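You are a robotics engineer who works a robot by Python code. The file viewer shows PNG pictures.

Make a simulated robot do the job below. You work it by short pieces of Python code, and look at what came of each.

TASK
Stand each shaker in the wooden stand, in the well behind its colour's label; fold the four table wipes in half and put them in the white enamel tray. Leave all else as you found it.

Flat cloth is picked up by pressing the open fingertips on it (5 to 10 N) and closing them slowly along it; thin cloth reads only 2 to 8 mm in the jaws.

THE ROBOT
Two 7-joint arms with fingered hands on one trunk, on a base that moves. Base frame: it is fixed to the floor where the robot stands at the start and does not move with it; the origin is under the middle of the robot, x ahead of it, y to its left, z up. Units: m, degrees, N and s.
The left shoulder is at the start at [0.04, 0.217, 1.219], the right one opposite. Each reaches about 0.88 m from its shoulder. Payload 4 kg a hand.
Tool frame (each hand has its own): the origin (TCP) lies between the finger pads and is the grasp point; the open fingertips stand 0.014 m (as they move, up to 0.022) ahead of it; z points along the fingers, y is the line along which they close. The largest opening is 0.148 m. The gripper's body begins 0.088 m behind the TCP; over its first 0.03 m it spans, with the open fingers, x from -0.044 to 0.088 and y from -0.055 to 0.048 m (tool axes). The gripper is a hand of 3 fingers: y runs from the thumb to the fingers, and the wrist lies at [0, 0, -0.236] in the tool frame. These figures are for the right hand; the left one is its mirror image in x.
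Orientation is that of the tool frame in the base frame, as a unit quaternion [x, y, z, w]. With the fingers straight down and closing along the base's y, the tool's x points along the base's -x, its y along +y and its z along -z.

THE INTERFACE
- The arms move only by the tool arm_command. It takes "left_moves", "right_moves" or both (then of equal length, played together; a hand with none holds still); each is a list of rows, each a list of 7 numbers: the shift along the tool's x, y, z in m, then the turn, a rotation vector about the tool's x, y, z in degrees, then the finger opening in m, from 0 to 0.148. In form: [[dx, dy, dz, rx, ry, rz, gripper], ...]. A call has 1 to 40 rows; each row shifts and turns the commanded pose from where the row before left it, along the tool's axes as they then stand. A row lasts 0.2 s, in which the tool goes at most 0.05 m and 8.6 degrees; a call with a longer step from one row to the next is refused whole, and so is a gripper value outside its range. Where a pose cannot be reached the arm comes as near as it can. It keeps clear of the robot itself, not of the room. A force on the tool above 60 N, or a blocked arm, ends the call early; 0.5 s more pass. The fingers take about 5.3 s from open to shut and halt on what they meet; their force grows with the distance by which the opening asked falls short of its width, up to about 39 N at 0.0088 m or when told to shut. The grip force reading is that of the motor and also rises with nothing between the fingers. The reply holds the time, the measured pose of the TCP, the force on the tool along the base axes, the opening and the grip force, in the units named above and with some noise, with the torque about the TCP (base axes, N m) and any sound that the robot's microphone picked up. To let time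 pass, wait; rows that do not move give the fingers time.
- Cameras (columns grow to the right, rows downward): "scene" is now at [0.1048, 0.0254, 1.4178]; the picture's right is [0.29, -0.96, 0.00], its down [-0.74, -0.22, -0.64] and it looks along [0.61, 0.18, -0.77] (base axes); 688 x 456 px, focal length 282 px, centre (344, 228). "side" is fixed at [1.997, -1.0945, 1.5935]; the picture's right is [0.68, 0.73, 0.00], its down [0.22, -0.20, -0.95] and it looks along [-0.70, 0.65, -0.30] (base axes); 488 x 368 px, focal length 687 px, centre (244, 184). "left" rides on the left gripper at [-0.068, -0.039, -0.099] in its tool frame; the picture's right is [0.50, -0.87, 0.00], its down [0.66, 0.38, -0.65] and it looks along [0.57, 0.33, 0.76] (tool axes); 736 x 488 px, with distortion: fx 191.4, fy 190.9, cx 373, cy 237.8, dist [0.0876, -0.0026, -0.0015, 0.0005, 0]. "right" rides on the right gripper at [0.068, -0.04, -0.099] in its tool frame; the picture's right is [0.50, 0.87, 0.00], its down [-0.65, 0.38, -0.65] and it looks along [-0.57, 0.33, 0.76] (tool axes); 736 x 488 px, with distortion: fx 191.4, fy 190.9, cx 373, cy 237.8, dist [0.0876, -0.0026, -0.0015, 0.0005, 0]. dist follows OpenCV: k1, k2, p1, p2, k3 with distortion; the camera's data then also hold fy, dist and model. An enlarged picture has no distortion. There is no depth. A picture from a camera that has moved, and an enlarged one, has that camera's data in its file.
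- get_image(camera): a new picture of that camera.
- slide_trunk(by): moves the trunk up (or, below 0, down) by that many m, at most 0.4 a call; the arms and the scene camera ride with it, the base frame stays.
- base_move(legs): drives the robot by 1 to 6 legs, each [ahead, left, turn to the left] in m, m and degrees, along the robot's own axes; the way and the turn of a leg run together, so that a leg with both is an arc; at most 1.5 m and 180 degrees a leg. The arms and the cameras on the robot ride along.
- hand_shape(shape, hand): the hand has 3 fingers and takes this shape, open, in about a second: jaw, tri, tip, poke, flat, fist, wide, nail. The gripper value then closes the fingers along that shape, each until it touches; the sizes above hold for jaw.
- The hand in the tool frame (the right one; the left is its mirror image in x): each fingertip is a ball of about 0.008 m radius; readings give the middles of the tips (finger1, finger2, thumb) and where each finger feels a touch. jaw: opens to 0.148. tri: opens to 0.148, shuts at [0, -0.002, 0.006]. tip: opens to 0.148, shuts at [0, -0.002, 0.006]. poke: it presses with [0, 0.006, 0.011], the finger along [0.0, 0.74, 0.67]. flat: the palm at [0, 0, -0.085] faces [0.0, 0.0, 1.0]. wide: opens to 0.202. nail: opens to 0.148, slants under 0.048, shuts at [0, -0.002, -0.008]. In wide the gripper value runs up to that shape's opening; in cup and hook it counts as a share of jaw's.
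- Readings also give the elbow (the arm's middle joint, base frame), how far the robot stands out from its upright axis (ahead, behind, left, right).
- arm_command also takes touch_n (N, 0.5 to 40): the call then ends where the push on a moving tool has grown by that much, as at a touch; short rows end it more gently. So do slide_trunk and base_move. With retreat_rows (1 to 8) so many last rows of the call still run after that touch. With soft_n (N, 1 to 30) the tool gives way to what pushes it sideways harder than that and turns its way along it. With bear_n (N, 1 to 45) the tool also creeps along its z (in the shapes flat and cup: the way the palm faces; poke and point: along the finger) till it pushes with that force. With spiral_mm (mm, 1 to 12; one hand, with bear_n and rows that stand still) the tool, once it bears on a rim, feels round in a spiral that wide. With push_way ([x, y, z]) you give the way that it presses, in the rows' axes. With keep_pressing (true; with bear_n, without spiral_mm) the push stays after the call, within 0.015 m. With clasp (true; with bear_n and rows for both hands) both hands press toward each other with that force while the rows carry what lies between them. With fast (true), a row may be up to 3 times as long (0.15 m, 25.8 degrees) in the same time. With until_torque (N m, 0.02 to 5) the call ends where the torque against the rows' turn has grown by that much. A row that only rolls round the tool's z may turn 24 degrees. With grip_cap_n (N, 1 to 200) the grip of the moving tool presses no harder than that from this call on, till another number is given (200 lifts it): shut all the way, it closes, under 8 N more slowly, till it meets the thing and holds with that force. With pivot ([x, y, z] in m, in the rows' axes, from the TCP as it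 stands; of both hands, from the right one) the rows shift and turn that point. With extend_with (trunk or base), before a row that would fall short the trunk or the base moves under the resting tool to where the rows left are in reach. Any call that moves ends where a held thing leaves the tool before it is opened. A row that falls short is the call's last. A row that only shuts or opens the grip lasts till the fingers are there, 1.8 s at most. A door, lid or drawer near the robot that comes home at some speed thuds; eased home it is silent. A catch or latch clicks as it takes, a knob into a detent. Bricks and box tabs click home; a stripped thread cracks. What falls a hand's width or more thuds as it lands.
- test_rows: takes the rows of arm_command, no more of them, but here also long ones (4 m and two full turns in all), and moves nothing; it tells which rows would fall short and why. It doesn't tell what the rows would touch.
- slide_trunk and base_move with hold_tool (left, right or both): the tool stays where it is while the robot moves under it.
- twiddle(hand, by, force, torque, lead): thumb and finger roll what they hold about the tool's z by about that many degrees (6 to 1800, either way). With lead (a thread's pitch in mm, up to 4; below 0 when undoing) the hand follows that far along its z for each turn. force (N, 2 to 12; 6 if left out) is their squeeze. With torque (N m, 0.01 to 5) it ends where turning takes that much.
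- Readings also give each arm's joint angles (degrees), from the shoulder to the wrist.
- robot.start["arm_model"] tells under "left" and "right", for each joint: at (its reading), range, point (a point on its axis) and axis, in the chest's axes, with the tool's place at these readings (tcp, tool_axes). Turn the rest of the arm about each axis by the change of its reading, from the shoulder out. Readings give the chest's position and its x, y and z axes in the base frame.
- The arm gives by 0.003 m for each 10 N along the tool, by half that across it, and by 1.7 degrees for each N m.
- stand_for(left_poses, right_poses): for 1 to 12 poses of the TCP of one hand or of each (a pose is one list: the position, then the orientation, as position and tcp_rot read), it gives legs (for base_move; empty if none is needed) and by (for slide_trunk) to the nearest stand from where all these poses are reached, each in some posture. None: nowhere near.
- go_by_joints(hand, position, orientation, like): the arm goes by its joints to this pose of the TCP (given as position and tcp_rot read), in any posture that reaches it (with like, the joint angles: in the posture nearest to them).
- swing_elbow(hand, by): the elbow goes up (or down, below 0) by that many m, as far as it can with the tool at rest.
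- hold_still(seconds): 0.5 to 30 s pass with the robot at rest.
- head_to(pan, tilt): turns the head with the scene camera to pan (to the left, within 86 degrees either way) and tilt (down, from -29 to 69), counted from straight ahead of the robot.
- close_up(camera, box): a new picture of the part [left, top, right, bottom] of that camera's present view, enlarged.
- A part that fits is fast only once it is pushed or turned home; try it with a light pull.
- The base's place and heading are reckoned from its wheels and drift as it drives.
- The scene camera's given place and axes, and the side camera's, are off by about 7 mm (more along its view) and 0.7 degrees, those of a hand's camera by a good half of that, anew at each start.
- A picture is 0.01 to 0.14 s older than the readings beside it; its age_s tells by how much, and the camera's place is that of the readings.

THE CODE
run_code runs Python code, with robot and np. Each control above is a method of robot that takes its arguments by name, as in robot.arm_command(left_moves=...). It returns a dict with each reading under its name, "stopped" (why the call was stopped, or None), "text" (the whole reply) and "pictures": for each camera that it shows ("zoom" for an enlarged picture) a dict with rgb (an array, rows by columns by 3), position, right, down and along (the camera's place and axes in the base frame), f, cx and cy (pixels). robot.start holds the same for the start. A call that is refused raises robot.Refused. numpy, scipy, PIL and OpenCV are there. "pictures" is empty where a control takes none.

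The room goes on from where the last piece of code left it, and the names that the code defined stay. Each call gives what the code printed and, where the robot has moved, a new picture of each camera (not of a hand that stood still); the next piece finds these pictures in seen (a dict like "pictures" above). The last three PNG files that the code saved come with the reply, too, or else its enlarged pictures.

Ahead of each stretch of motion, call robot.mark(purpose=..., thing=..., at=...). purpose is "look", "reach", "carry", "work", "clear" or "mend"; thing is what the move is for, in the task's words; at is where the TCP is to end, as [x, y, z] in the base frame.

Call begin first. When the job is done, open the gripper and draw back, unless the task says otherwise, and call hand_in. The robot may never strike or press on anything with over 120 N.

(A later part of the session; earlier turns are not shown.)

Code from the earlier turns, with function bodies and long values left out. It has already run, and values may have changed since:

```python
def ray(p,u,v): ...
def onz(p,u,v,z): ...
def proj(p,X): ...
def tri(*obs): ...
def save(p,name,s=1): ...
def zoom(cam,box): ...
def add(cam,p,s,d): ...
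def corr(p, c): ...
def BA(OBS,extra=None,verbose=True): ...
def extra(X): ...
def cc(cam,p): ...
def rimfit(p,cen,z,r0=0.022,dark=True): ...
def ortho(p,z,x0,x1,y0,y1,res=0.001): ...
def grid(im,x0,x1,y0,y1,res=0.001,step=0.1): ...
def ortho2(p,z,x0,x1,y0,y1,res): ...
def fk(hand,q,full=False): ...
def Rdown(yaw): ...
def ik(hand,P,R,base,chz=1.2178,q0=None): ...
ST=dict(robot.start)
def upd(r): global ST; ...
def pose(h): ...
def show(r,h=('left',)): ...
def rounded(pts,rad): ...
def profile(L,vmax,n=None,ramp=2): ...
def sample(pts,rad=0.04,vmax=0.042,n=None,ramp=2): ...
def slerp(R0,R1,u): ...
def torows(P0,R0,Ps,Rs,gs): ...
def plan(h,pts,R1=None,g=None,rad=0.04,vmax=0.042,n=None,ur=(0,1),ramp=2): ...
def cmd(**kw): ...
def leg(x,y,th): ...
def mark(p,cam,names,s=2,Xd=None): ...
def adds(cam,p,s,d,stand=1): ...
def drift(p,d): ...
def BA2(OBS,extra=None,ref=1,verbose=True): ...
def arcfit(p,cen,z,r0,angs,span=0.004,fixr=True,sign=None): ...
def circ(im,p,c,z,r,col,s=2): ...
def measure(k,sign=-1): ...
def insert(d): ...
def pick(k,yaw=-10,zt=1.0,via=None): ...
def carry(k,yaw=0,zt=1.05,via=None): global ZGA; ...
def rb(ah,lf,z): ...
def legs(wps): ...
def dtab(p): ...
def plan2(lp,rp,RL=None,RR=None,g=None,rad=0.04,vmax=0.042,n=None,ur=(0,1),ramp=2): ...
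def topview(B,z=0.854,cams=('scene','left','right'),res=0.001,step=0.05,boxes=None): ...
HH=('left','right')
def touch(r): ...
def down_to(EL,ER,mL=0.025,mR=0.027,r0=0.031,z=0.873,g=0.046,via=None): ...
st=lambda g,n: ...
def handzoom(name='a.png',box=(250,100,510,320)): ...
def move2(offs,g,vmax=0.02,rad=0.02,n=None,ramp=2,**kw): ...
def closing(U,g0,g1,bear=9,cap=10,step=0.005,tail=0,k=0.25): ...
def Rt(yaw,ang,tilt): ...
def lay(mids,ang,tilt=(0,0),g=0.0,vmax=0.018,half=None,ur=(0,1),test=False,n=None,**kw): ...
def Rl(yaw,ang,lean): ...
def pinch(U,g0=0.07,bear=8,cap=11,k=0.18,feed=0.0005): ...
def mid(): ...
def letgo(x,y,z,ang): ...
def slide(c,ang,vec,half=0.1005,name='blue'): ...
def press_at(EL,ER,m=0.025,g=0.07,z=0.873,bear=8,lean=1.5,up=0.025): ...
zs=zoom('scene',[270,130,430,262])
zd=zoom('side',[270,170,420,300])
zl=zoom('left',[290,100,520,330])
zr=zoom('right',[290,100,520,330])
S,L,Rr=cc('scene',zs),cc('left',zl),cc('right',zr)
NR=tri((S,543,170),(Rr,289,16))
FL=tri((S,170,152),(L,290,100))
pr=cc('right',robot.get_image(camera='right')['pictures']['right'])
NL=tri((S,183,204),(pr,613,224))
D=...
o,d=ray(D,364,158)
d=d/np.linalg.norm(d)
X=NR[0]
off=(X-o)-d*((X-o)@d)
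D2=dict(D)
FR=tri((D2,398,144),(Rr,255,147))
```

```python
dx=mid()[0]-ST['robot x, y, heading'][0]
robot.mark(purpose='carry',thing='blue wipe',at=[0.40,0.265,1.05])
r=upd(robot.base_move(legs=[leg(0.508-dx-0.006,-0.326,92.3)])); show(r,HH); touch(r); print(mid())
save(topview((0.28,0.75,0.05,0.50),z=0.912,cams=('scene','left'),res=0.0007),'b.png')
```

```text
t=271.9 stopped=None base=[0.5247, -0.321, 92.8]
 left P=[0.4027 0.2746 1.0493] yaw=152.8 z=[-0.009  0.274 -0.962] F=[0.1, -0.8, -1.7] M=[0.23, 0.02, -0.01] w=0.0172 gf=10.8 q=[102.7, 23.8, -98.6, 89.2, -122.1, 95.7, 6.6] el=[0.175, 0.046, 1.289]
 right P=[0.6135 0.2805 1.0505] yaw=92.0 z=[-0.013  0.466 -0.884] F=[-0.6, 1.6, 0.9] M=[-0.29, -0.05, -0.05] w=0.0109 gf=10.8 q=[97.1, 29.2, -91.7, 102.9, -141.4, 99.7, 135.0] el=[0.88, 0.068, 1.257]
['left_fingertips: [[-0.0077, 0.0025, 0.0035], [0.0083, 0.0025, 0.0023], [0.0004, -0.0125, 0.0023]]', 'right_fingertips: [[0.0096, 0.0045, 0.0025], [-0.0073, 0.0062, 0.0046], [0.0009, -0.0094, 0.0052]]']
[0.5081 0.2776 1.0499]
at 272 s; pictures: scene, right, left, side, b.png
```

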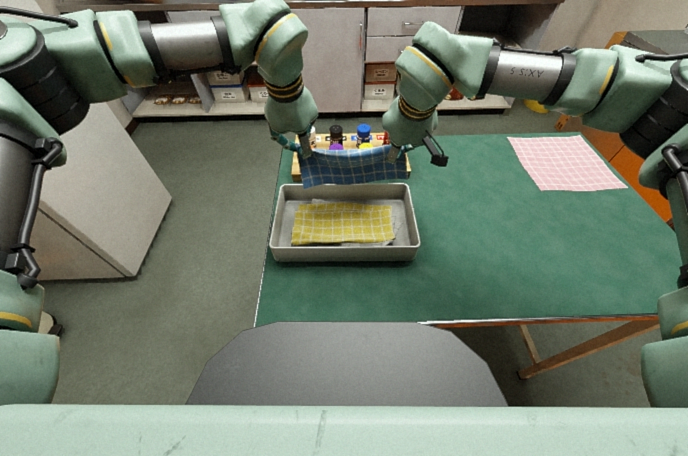

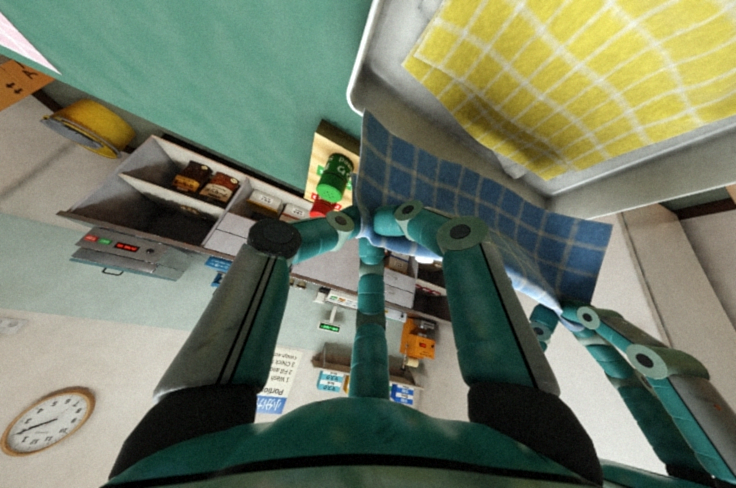

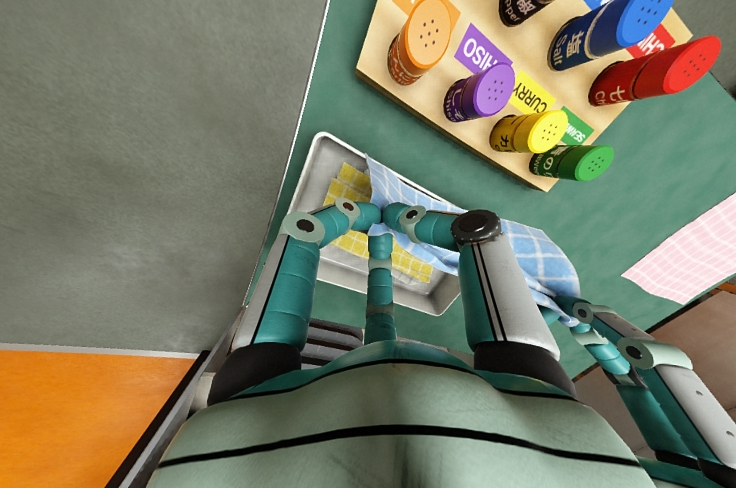

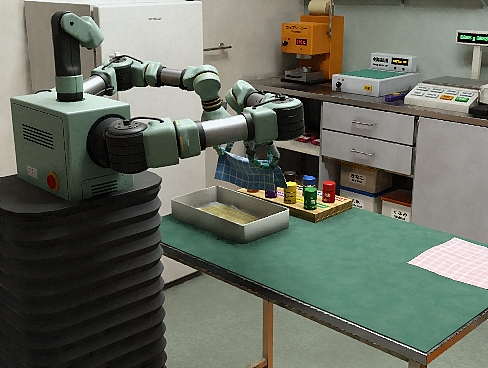

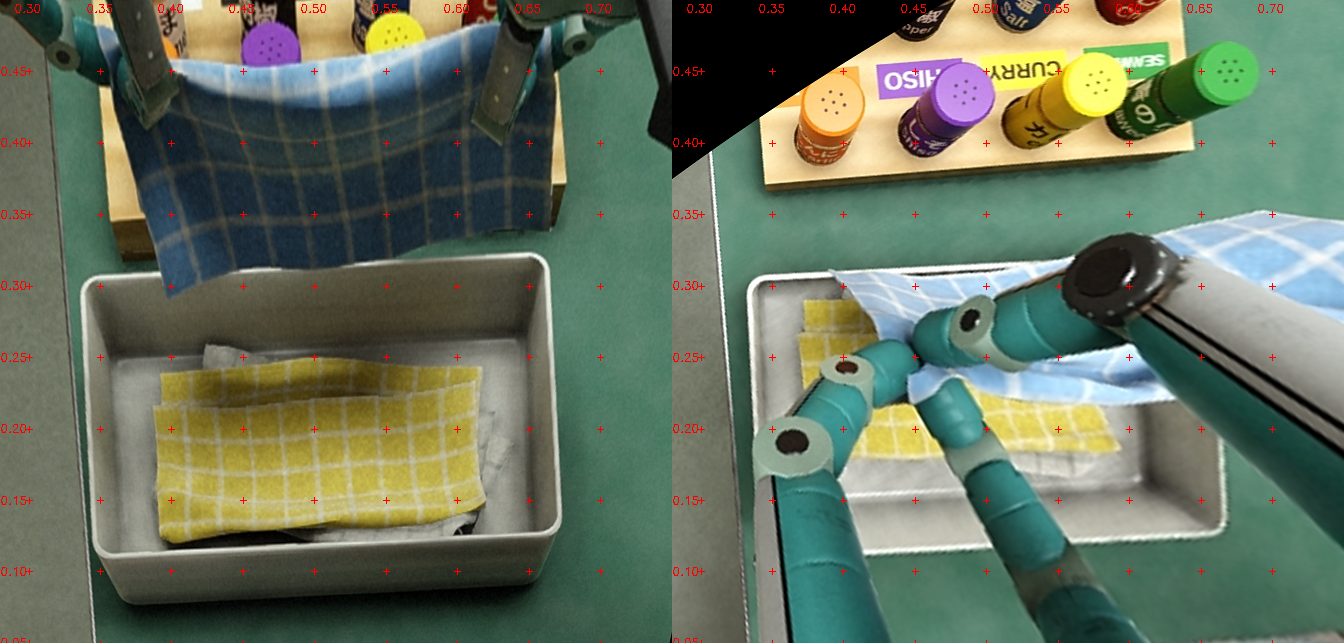

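```python
robot.mark(purpose='carry',thing='blue wipe',at=[0.399,0.181,0.912])
r=lay([(0.501,0.352,1.045),(0.501,0.355,0.985)],2.4,tilt=(18,30),vmax=0.022)
save(zoom('scene',[270,110,430,242]),'a.png')
save(zoom('side',[170,130,340,258]),'b.png',2)
```

```text
t=274.2 stopped=None base=[0.5248, -0.321, 92.7]
 left P=[0.3972 0.351  0.9855] yaw=153.5 z=[-0.013  0.31  -0.951] F=[0.2, 0.4, -0.7] M=[-0.04, 0.04, 0.02] w=0.0172 gf=11.0 q=[94.5, 17.5, -99.6, 69.2, -123.0, 86.2, -1.1] el=[0.213, 0.066, 1.24]
 right P=[0.6077 0.3596 0.9848] yaw=92.4 z=[-0.02   0.498 -0.867] F=[0.0, 1.7, 0.6] M=[-0.32, 0.03, 0.02] w=0.0109 gf=11.0 q=[88.0, 23.5, -91.3, 83.9, -144.4, 87.7, 129.2] el=[0.845, 0.082, 1.205]
['left_fingertips: [[-0.0077, 0.0025, 0.0035], [0.0083, 0.0025, 0.0023], [0.0004, -0.0125, 0.0023]]', 'right_fingertips: [[0.0096, 0.0045, 0.0025], [-0.0073, 0.0062, 0.0046], [0.0009, -0.0094, 0.0052]]']
at 275 s; pictures: scene, right, left, side, a.png, b.png
```

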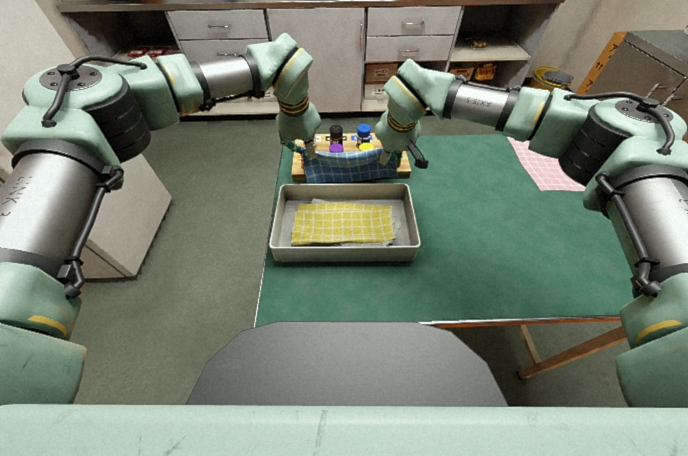

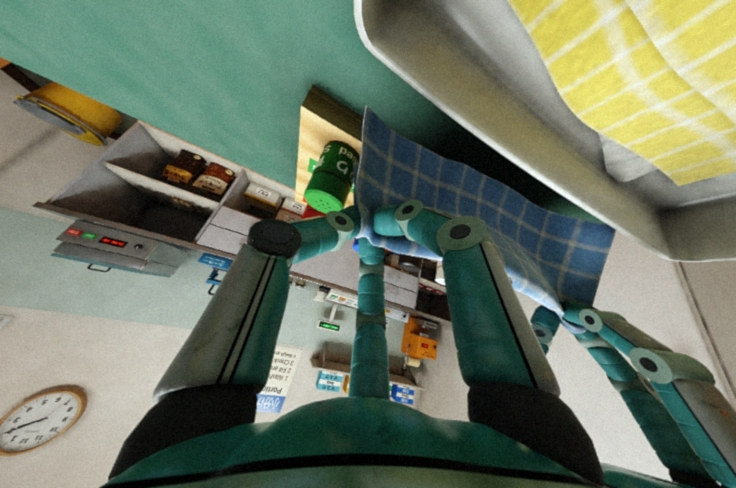

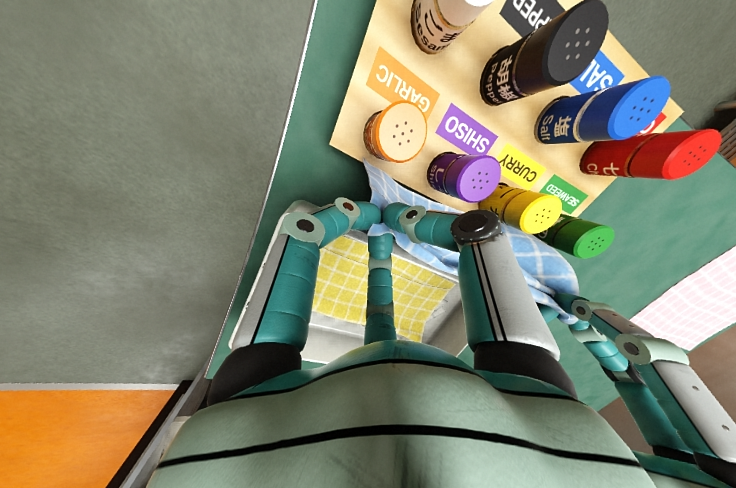

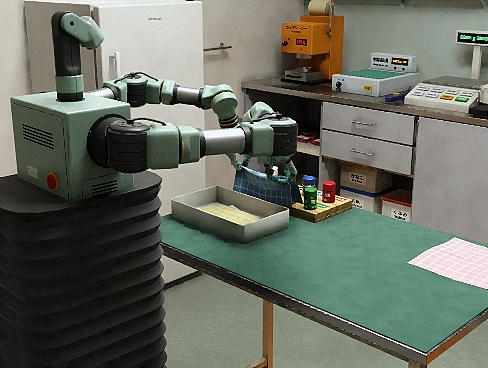

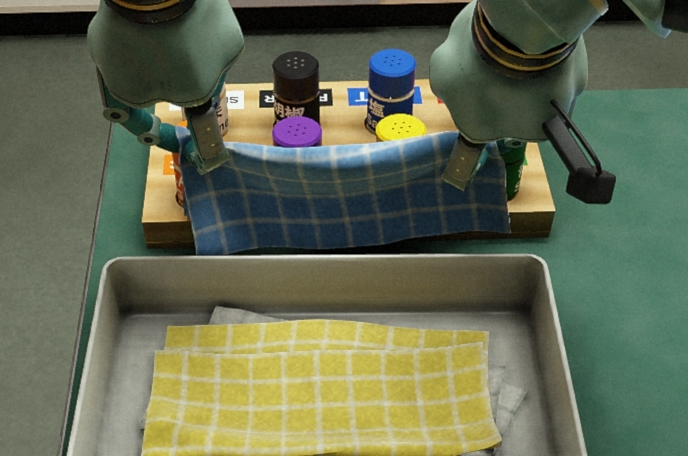

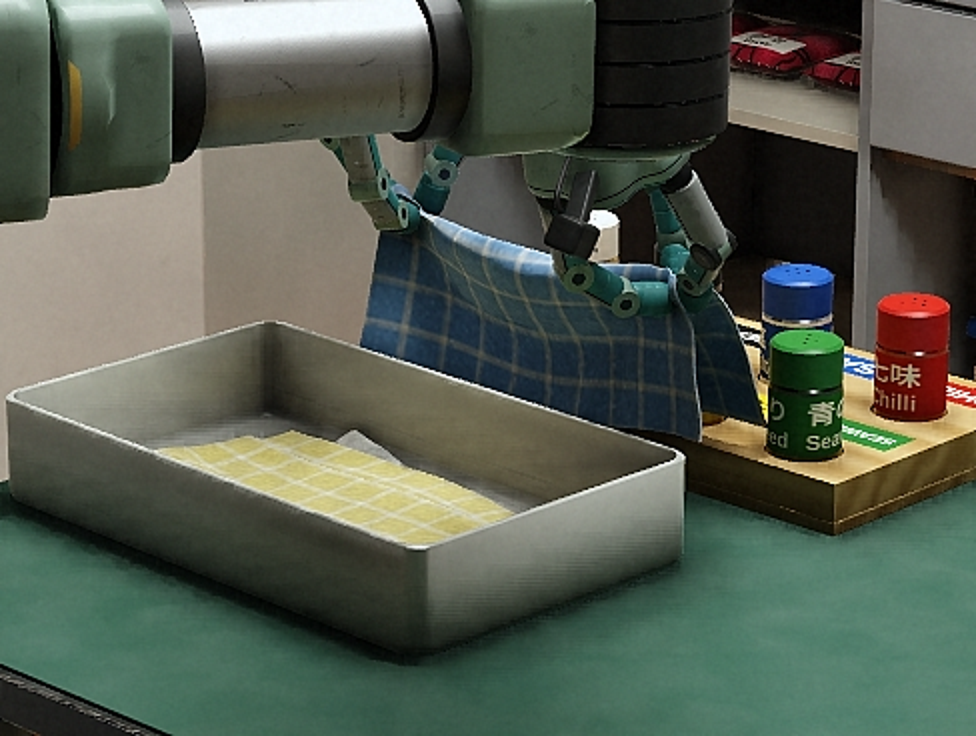

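```python
r=lay([(0.502,0.315,0.957),(0.503,0.25,0.94),(0.504,0.196,0.928)],2.4,tilt=(18,27),vmax=0.02)
save(zoom('scene',[260,150,430,272]),'a.png')
save(zoom('side',[170,140,310,245]),'b.png',2)
save(np.hstack([zoom('left',[250,90,520,330])['rgb'],zoom('right',[250,90,520,330])['rgb']]),'c.png')
```

```text
t=277.6 stopped=None base=[0.5248, -0.321, 92.7]
 left P=[0.3984 0.1913 0.928 ] yaw=153.9 z=[-0.016  0.303 -0.953] F=[-0.9, 0.0, -1.9] M=[0.11, -0.12, -0.05] w=0.0172 gf=11.3 q=[91.3, 29.6, -103.5, 111.8, -139.1, 90.7, 30.3] el=[0.141, 0.038, 1.217]
 right P=[0.6091 0.1997 0.9275] yaw=92.3 z=[-0.02   0.451 -0.892] F=[-0.1, 2.8, 0.0] M=[-0.41, 0.02, 0.01] w=0.0109 gf=10.5 q=[84.0, 30.8, -97.5, 118.7, -157.9, 100.4, 151.1] el=[0.89, 0.064, 1.178]
['left_fingertips: [[-0.0077, 0.0025, 0.0035], [0.0083, 0.0025, 0.0023], [0.0004, -0.0125, 0.0023]]', 'right_fingertips: [[0.0096, 0.0045, 0.0025], [-0.0073, 0.0062, 0.0046], [0.0009, -0.0094, 0.0052]]']
at 278 s; pictures: scene, right, left, side, a.png, b.png, c.png
```

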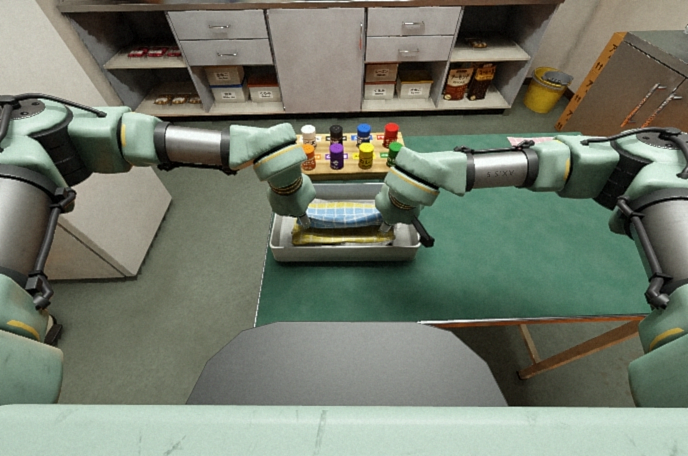

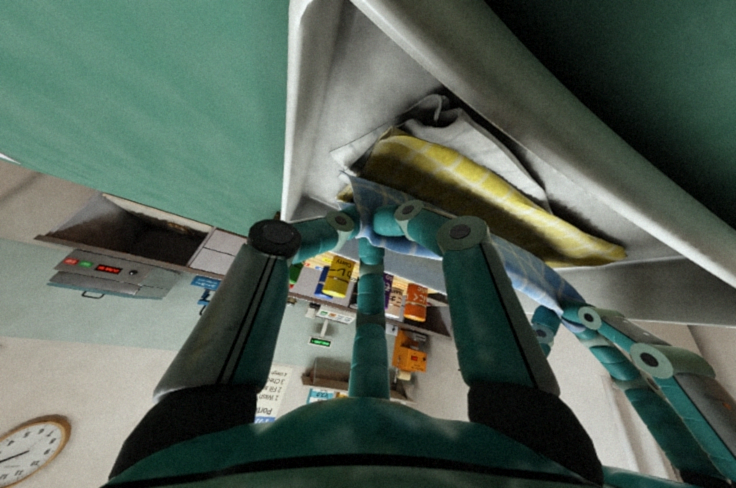

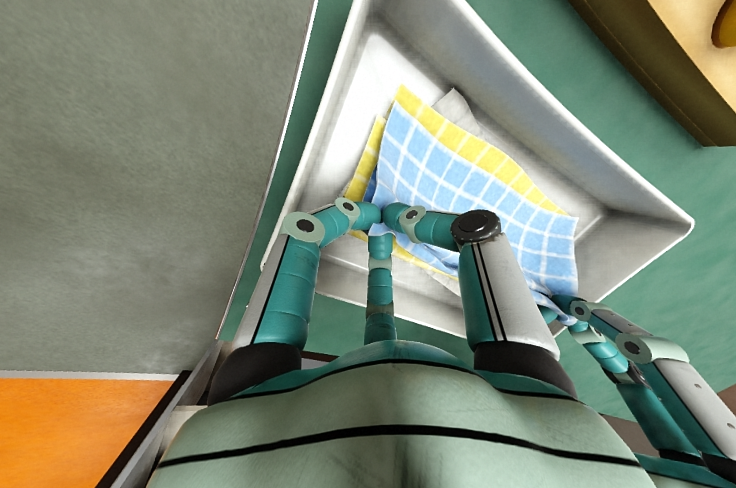

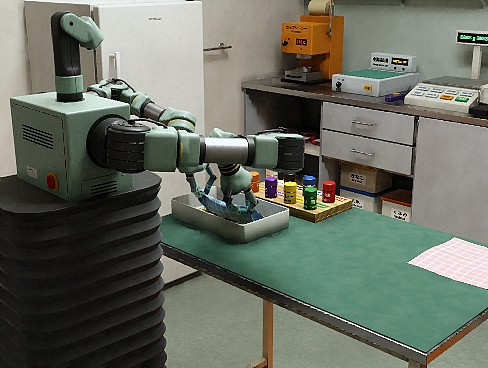

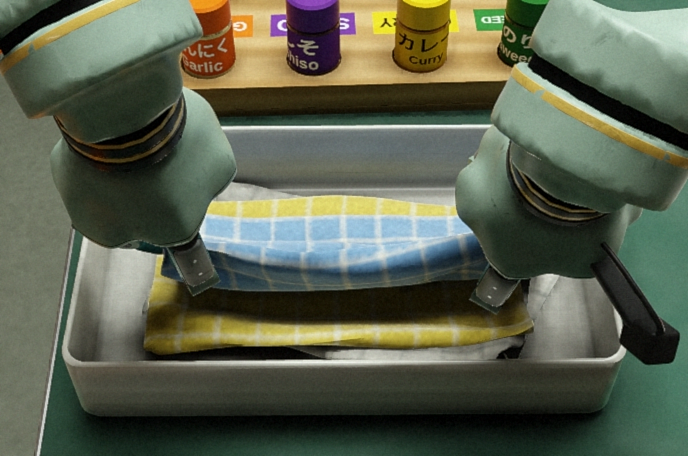

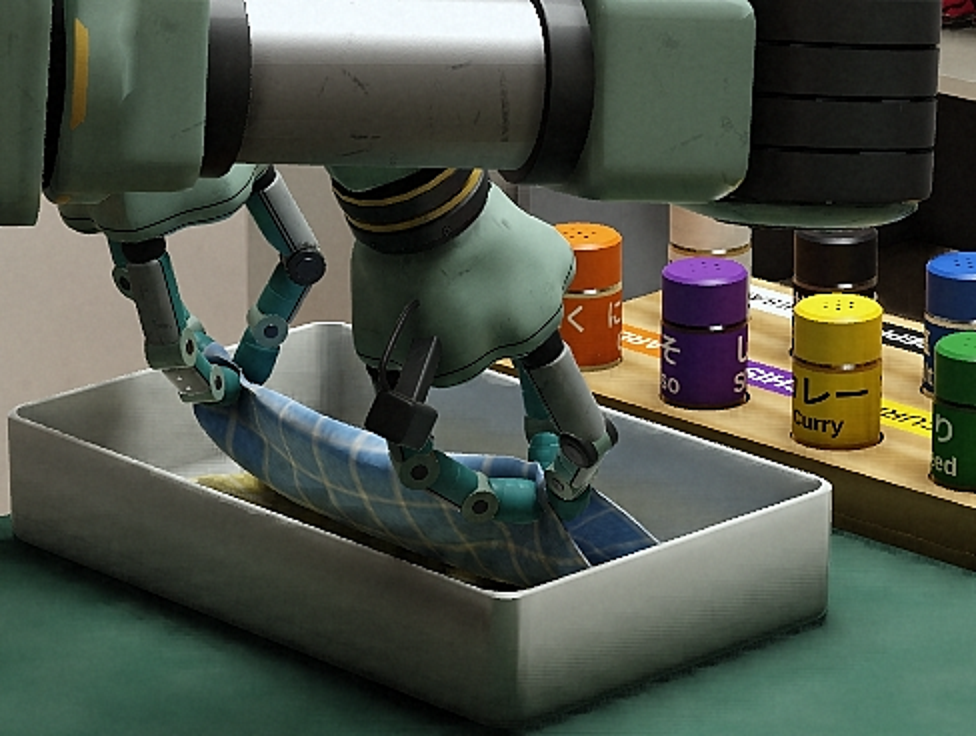

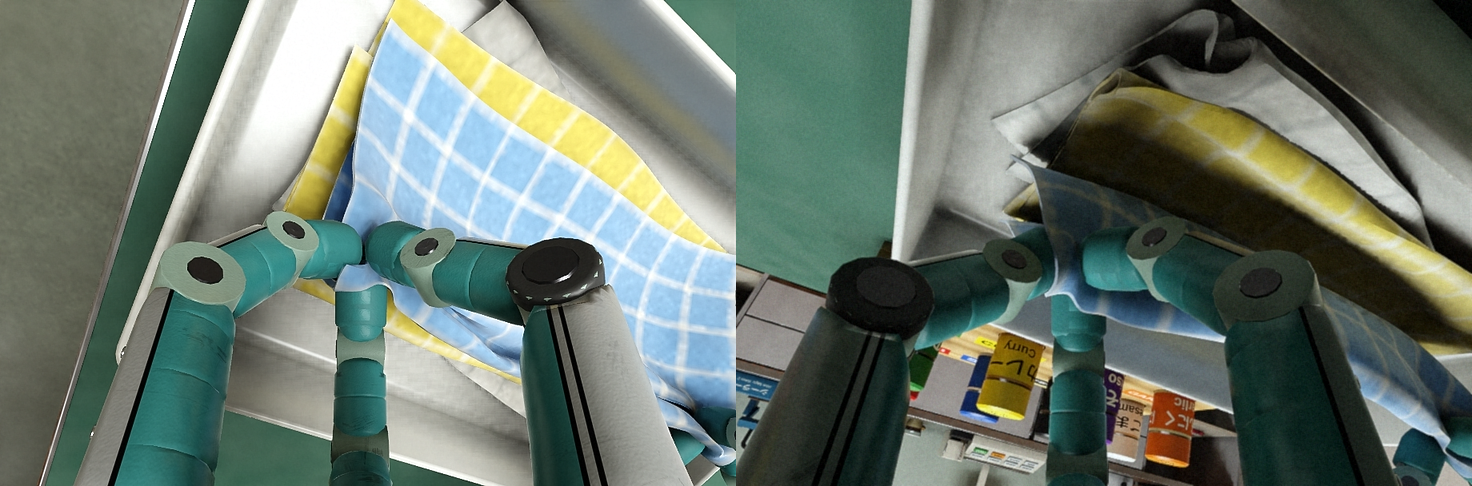

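```python
save(topview((0.33,0.68,0.12,0.34),z=0.872,cams=('left','right'),res=0.0005),'a.png')
save(zoom('right',[310,140,400,240]),'b.png',1.5)
save(zoom('left',[340,80,430,220]),'c.png',1.5)
```

```text
at 278 s; pictures: a.png, b.png, c.png
```

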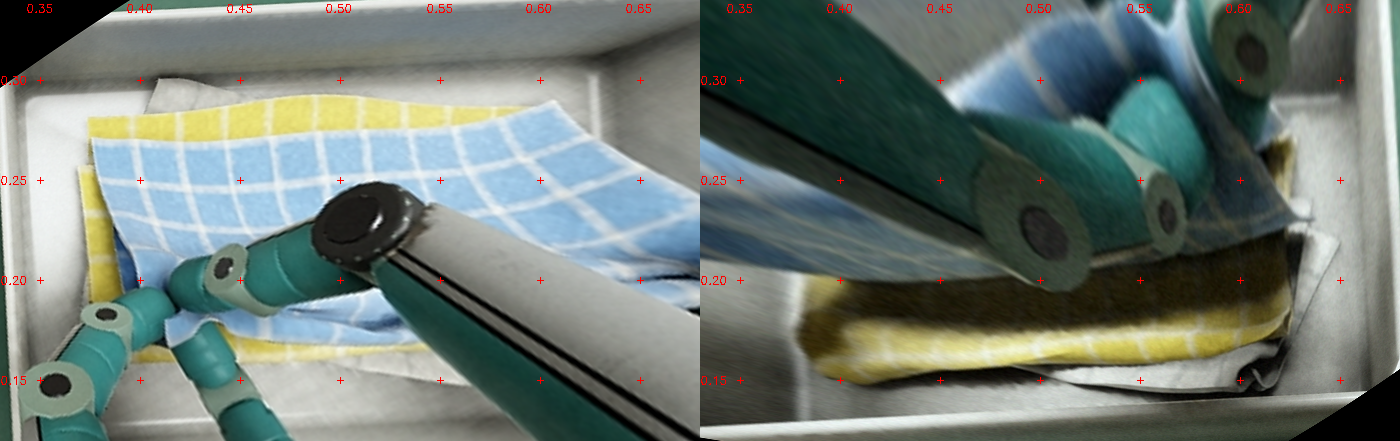

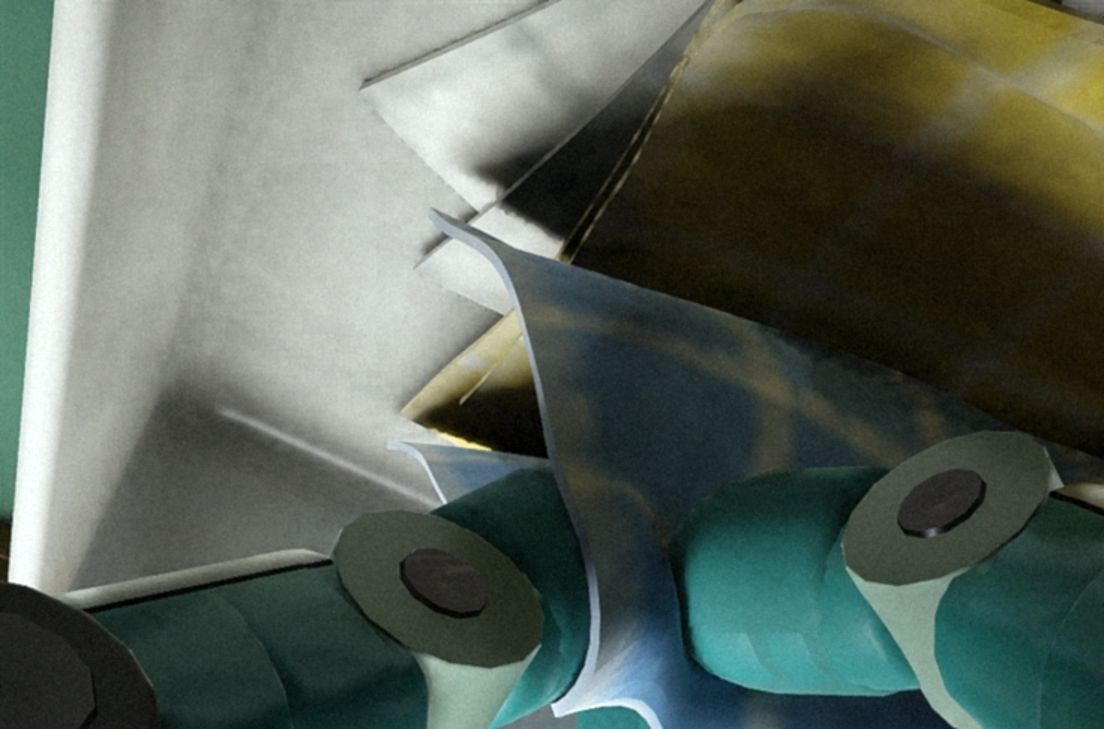

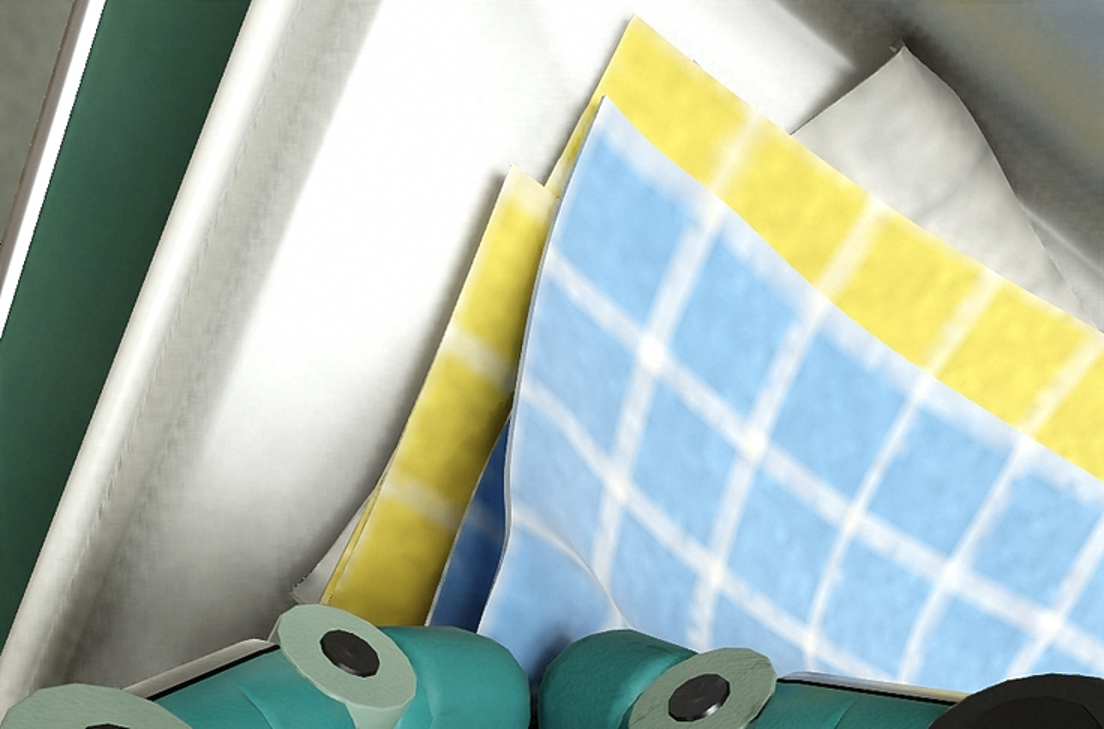

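```python
def laytest(segs,ang,half=None):
    PLc,RLc=pose('left');PRc,RRc=pose('right'); hw=half or np.linalg.norm((PRc-PLc)[:2])/2
    u=np.array([np.cos(np.radians(ang)),np.sin(np.radians(ang)),0]); A=[];B=[]
    for m,t in segs:
        PL=np.array(m)-u*hw; PR=np.array(m)+u*hw; RL=Rt(150,ang,t[0]); RR=Rt(90,ang,t[1])
        A+=torows(PLc,RLc,[PL],[RL],[0.0]); B+=torows(PRc,RRc,[PR],[RR],[0.0]); PLc,RLc,PRc,RRc=PL,RL,PR,RR
    return robot.test_rows(left_moves=A,right_moves=B)['text']
for t in [(0,0),(-8,-8),(8,8)]:
    print(t,laytest([((0.505,0.19,1.01),(12,15)),((0.509,0.07,1.01),t),((0.509,0.06,0.98),t),((0.505,0.15,0.965),t),((0.503,0.215,0.95),t),((0.502,0.235,0.905),t)],2.4))
```

```text
(0, 0) every row is in reach
left fingertips at the last pose, as now bent (base frame): [[0.389, 0.233, 0.902], [0.403, 0.225, 0.903], [0.403, 0.242, 0.902]]
right fingertips at the last pose, as now bent (base frame): [[0.602, 0.231, 0.904], [0.6, 0.247, 0.902], [0.616, 0.24, 0.901]]
(-8, -8) every row is in reach
left fingertips at the last pose, as now bent (base frame): [[0.389, 0.233, 0.902], [0.403, 0.225, 0.904], [0.403, 0.241, 0.901]]
right fingertips at the last pose, as now bent (base frame): [[0.602, 0.231, 0.905], [0.6, 0.246, 0.901], [0.616, 0.24, 0.901]]
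(8, 8) every row is in reach
left fingertips at the last pose, as now bent (base frame): [[0.389, 0.234, 0.903], [0.403, 0.225, 0.902], [0.403, 0.242, 0.904]]
right fingertips at the last pose, as now bent (base frame): [[0.602, 0.231, 0.902], [0.6, 0.247, 0.903], [0.616, 0.241, 0.901]]
at 278 s; pictures: scene, side
```

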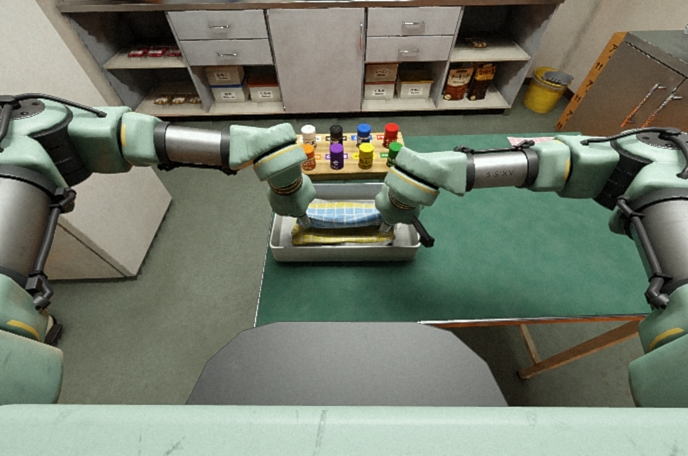

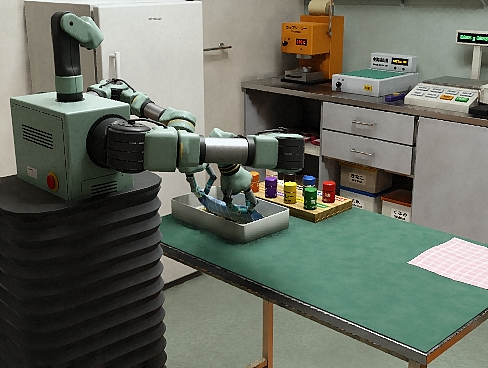

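```python
robot.mark(purpose='mend',thing='blue wipe',at=[0.397,0.232,0.905])
r=lay([(0.503,0.212,1.035),(0.508,0.062,1.04),(0.508,0.062,0.99)],2.4,tilt=(2,2),vmax=0.026,ur=(0.15,0.75))
save(zoom('scene',[250,170,440,310]),'a.png')
save(zoom('side',[130,130,300,258]),'b.png',2)
save(np.hstack([zoom('left',[250,90,520,330])['rgb'],zoom('right',[250,90,520,330])['rgb']]),'c.png')
```

```text
t=280.7 stopped=None base=[0.5248, -0.321, 92.7]
 left P=[0.4029 0.0577 0.9886] yaw=152.4 z=[-0.001  0.039 -0.999] F=[-0.2, 0.0, -0.5] M=[0.02, -0.03, 0.01] w=0.0172 gf=10.7 q=[97.0, 32.4, -96.5, 128.3, -121.1, 101.7, 34.2] el=[0.125, 0.028, 1.253]
 right P=[0.6133 0.0663 0.9897] yaw=92.3 z=[-0.005  0.035 -0.999] F=[0.4, 0.6, 0.7] M=[-0.08, 0.05, 0.01] w=0.0109 gf=11.0 q=[89.5, 31.5, -87.1, 127.8, -128.1, 113.0, 149.2] el=[0.893, 0.064, 1.216]
['left_fingertips: [[-0.0077, 0.0025, 0.0035], [0.0084, 0.0023, 0.0026], [0.0004, -0.0125, 0.0023]]', 'right_fingertips: [[0.0096, 0.0045, 0.0025], [-0.0073, 0.0062, 0.0046], [0.0009, -0.0094, 0.0052]]']
at 282 s; pictures: scene, right, left, side, a.png, b.png, c.png
```

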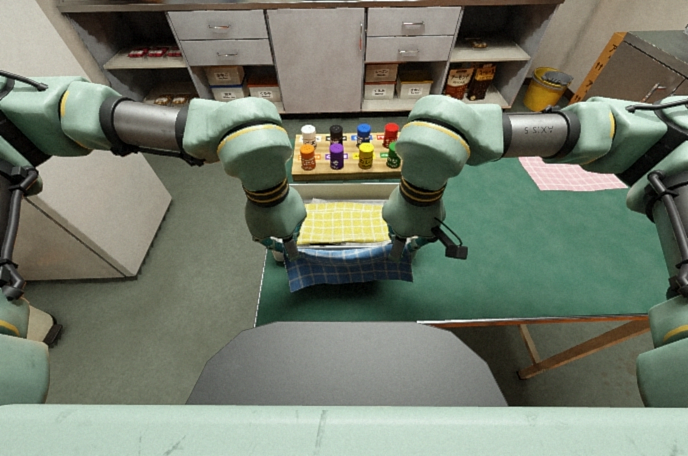

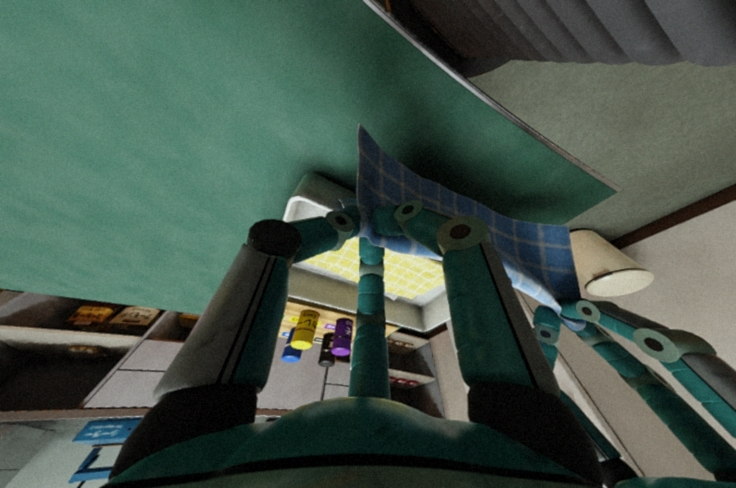

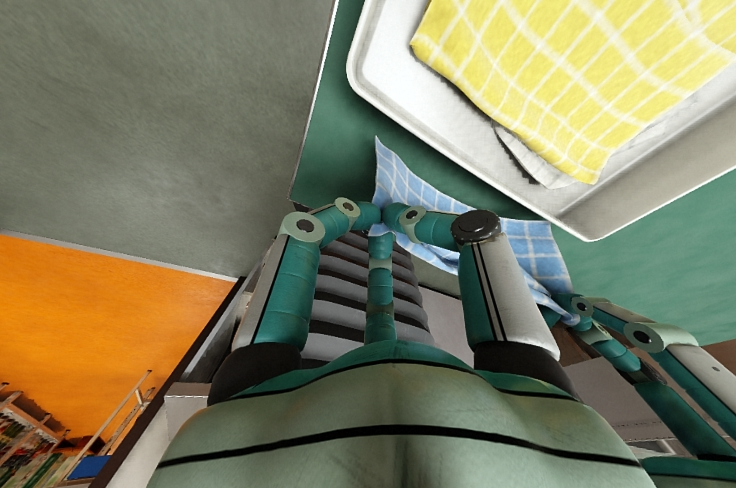

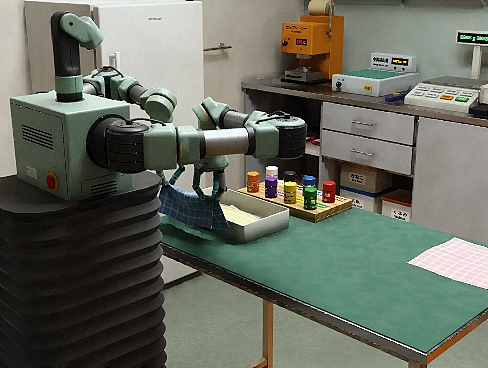

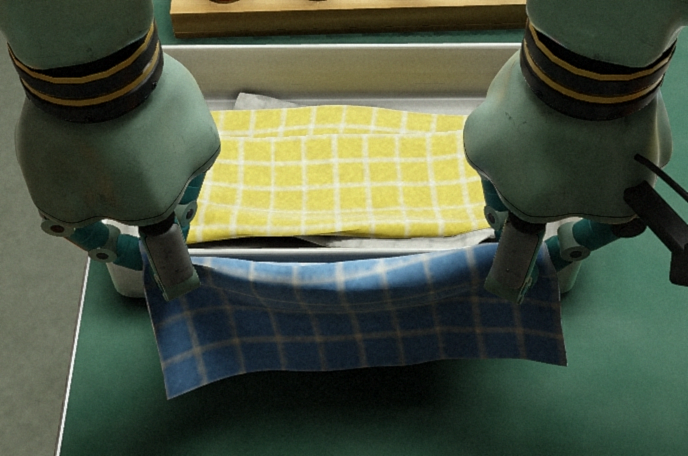

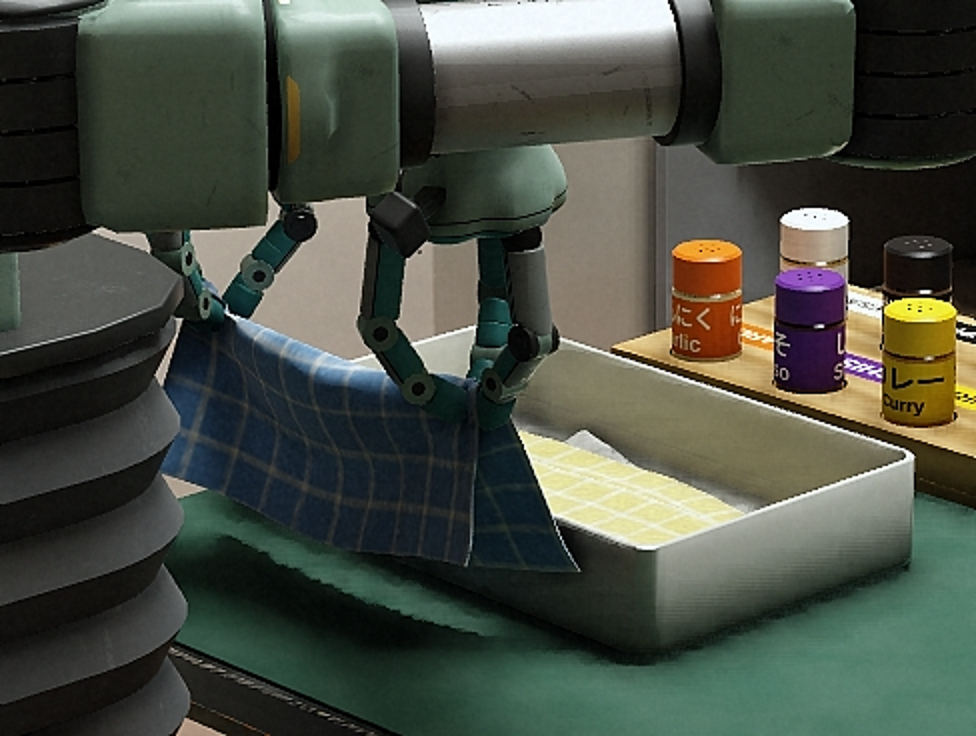

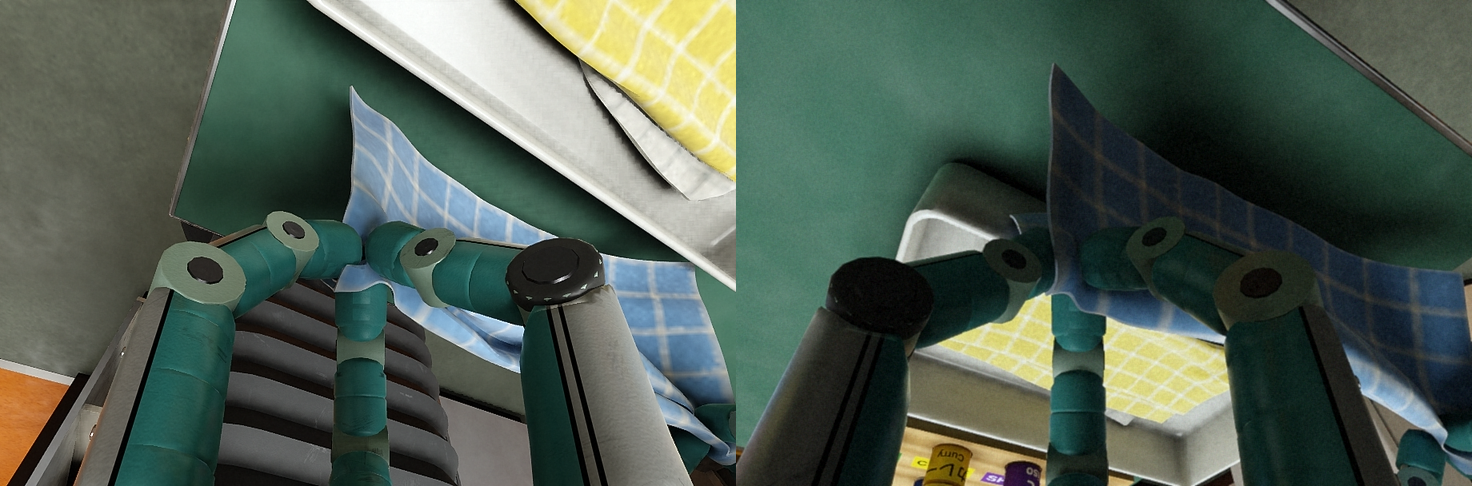

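```python
r=lay([(0.506,0.12,0.976),(0.502,0.212,0.964)],2.4,tilt=(0,0),vmax=0.02)
save(zoom('scene',[260,150,430,272]),'a.png')
save(zoom('side',[170,140,310,245]),'b.png',2)
save(np.hstack([zoom('left',[250,90,520,330])['rgb'],zoom('right',[250,90,520,330])['rgb']]),'c.png')
```

```text
t=284.1 stopped=None base=[0.5248, -0.321, 92.7]
 left P=[0.3975 0.2081 0.9646] yaw=152.3 z=[ 0.002  0.008 -1.   ] F=[-0.1, -0.4, -0.6] M=[0.08, -0.02, 0.0] w=0.0172 gf=11.0 q=[95.3, 25.3, -100.6, 91.7, -115.7, 97.3, 6.1] el=[0.165, 0.049, 1.243]
 right P=[0.6067 0.2169 0.9648] yaw=92.4 z=[ 0.007  0.004 -1.   ] F=[0.4, 0.4, 0.3] M=[-0.06, 0.04, -0.01] w=0.0109 gf=10.9 q=[89.7, 24.7, -91.9, 90.9, -124.9, 106.9, 122.1] el=[0.853, 0.08, 1.214]
['left_fingertips: [[-0.0077, 0.0025, 0.0035], [0.0084, 0.0023, 0.0026], [0.0004, -0.0125, 0.0023]]', 'right_fingertips: [[0.0096, 0.0045, 0.0025], [-0.0073, 0.0062, 0.0046], [0.0009, -0.0094, 0.0052]]']
at 285 s; pictures: scene, right, left, side, a.png, b.png, c.png
```

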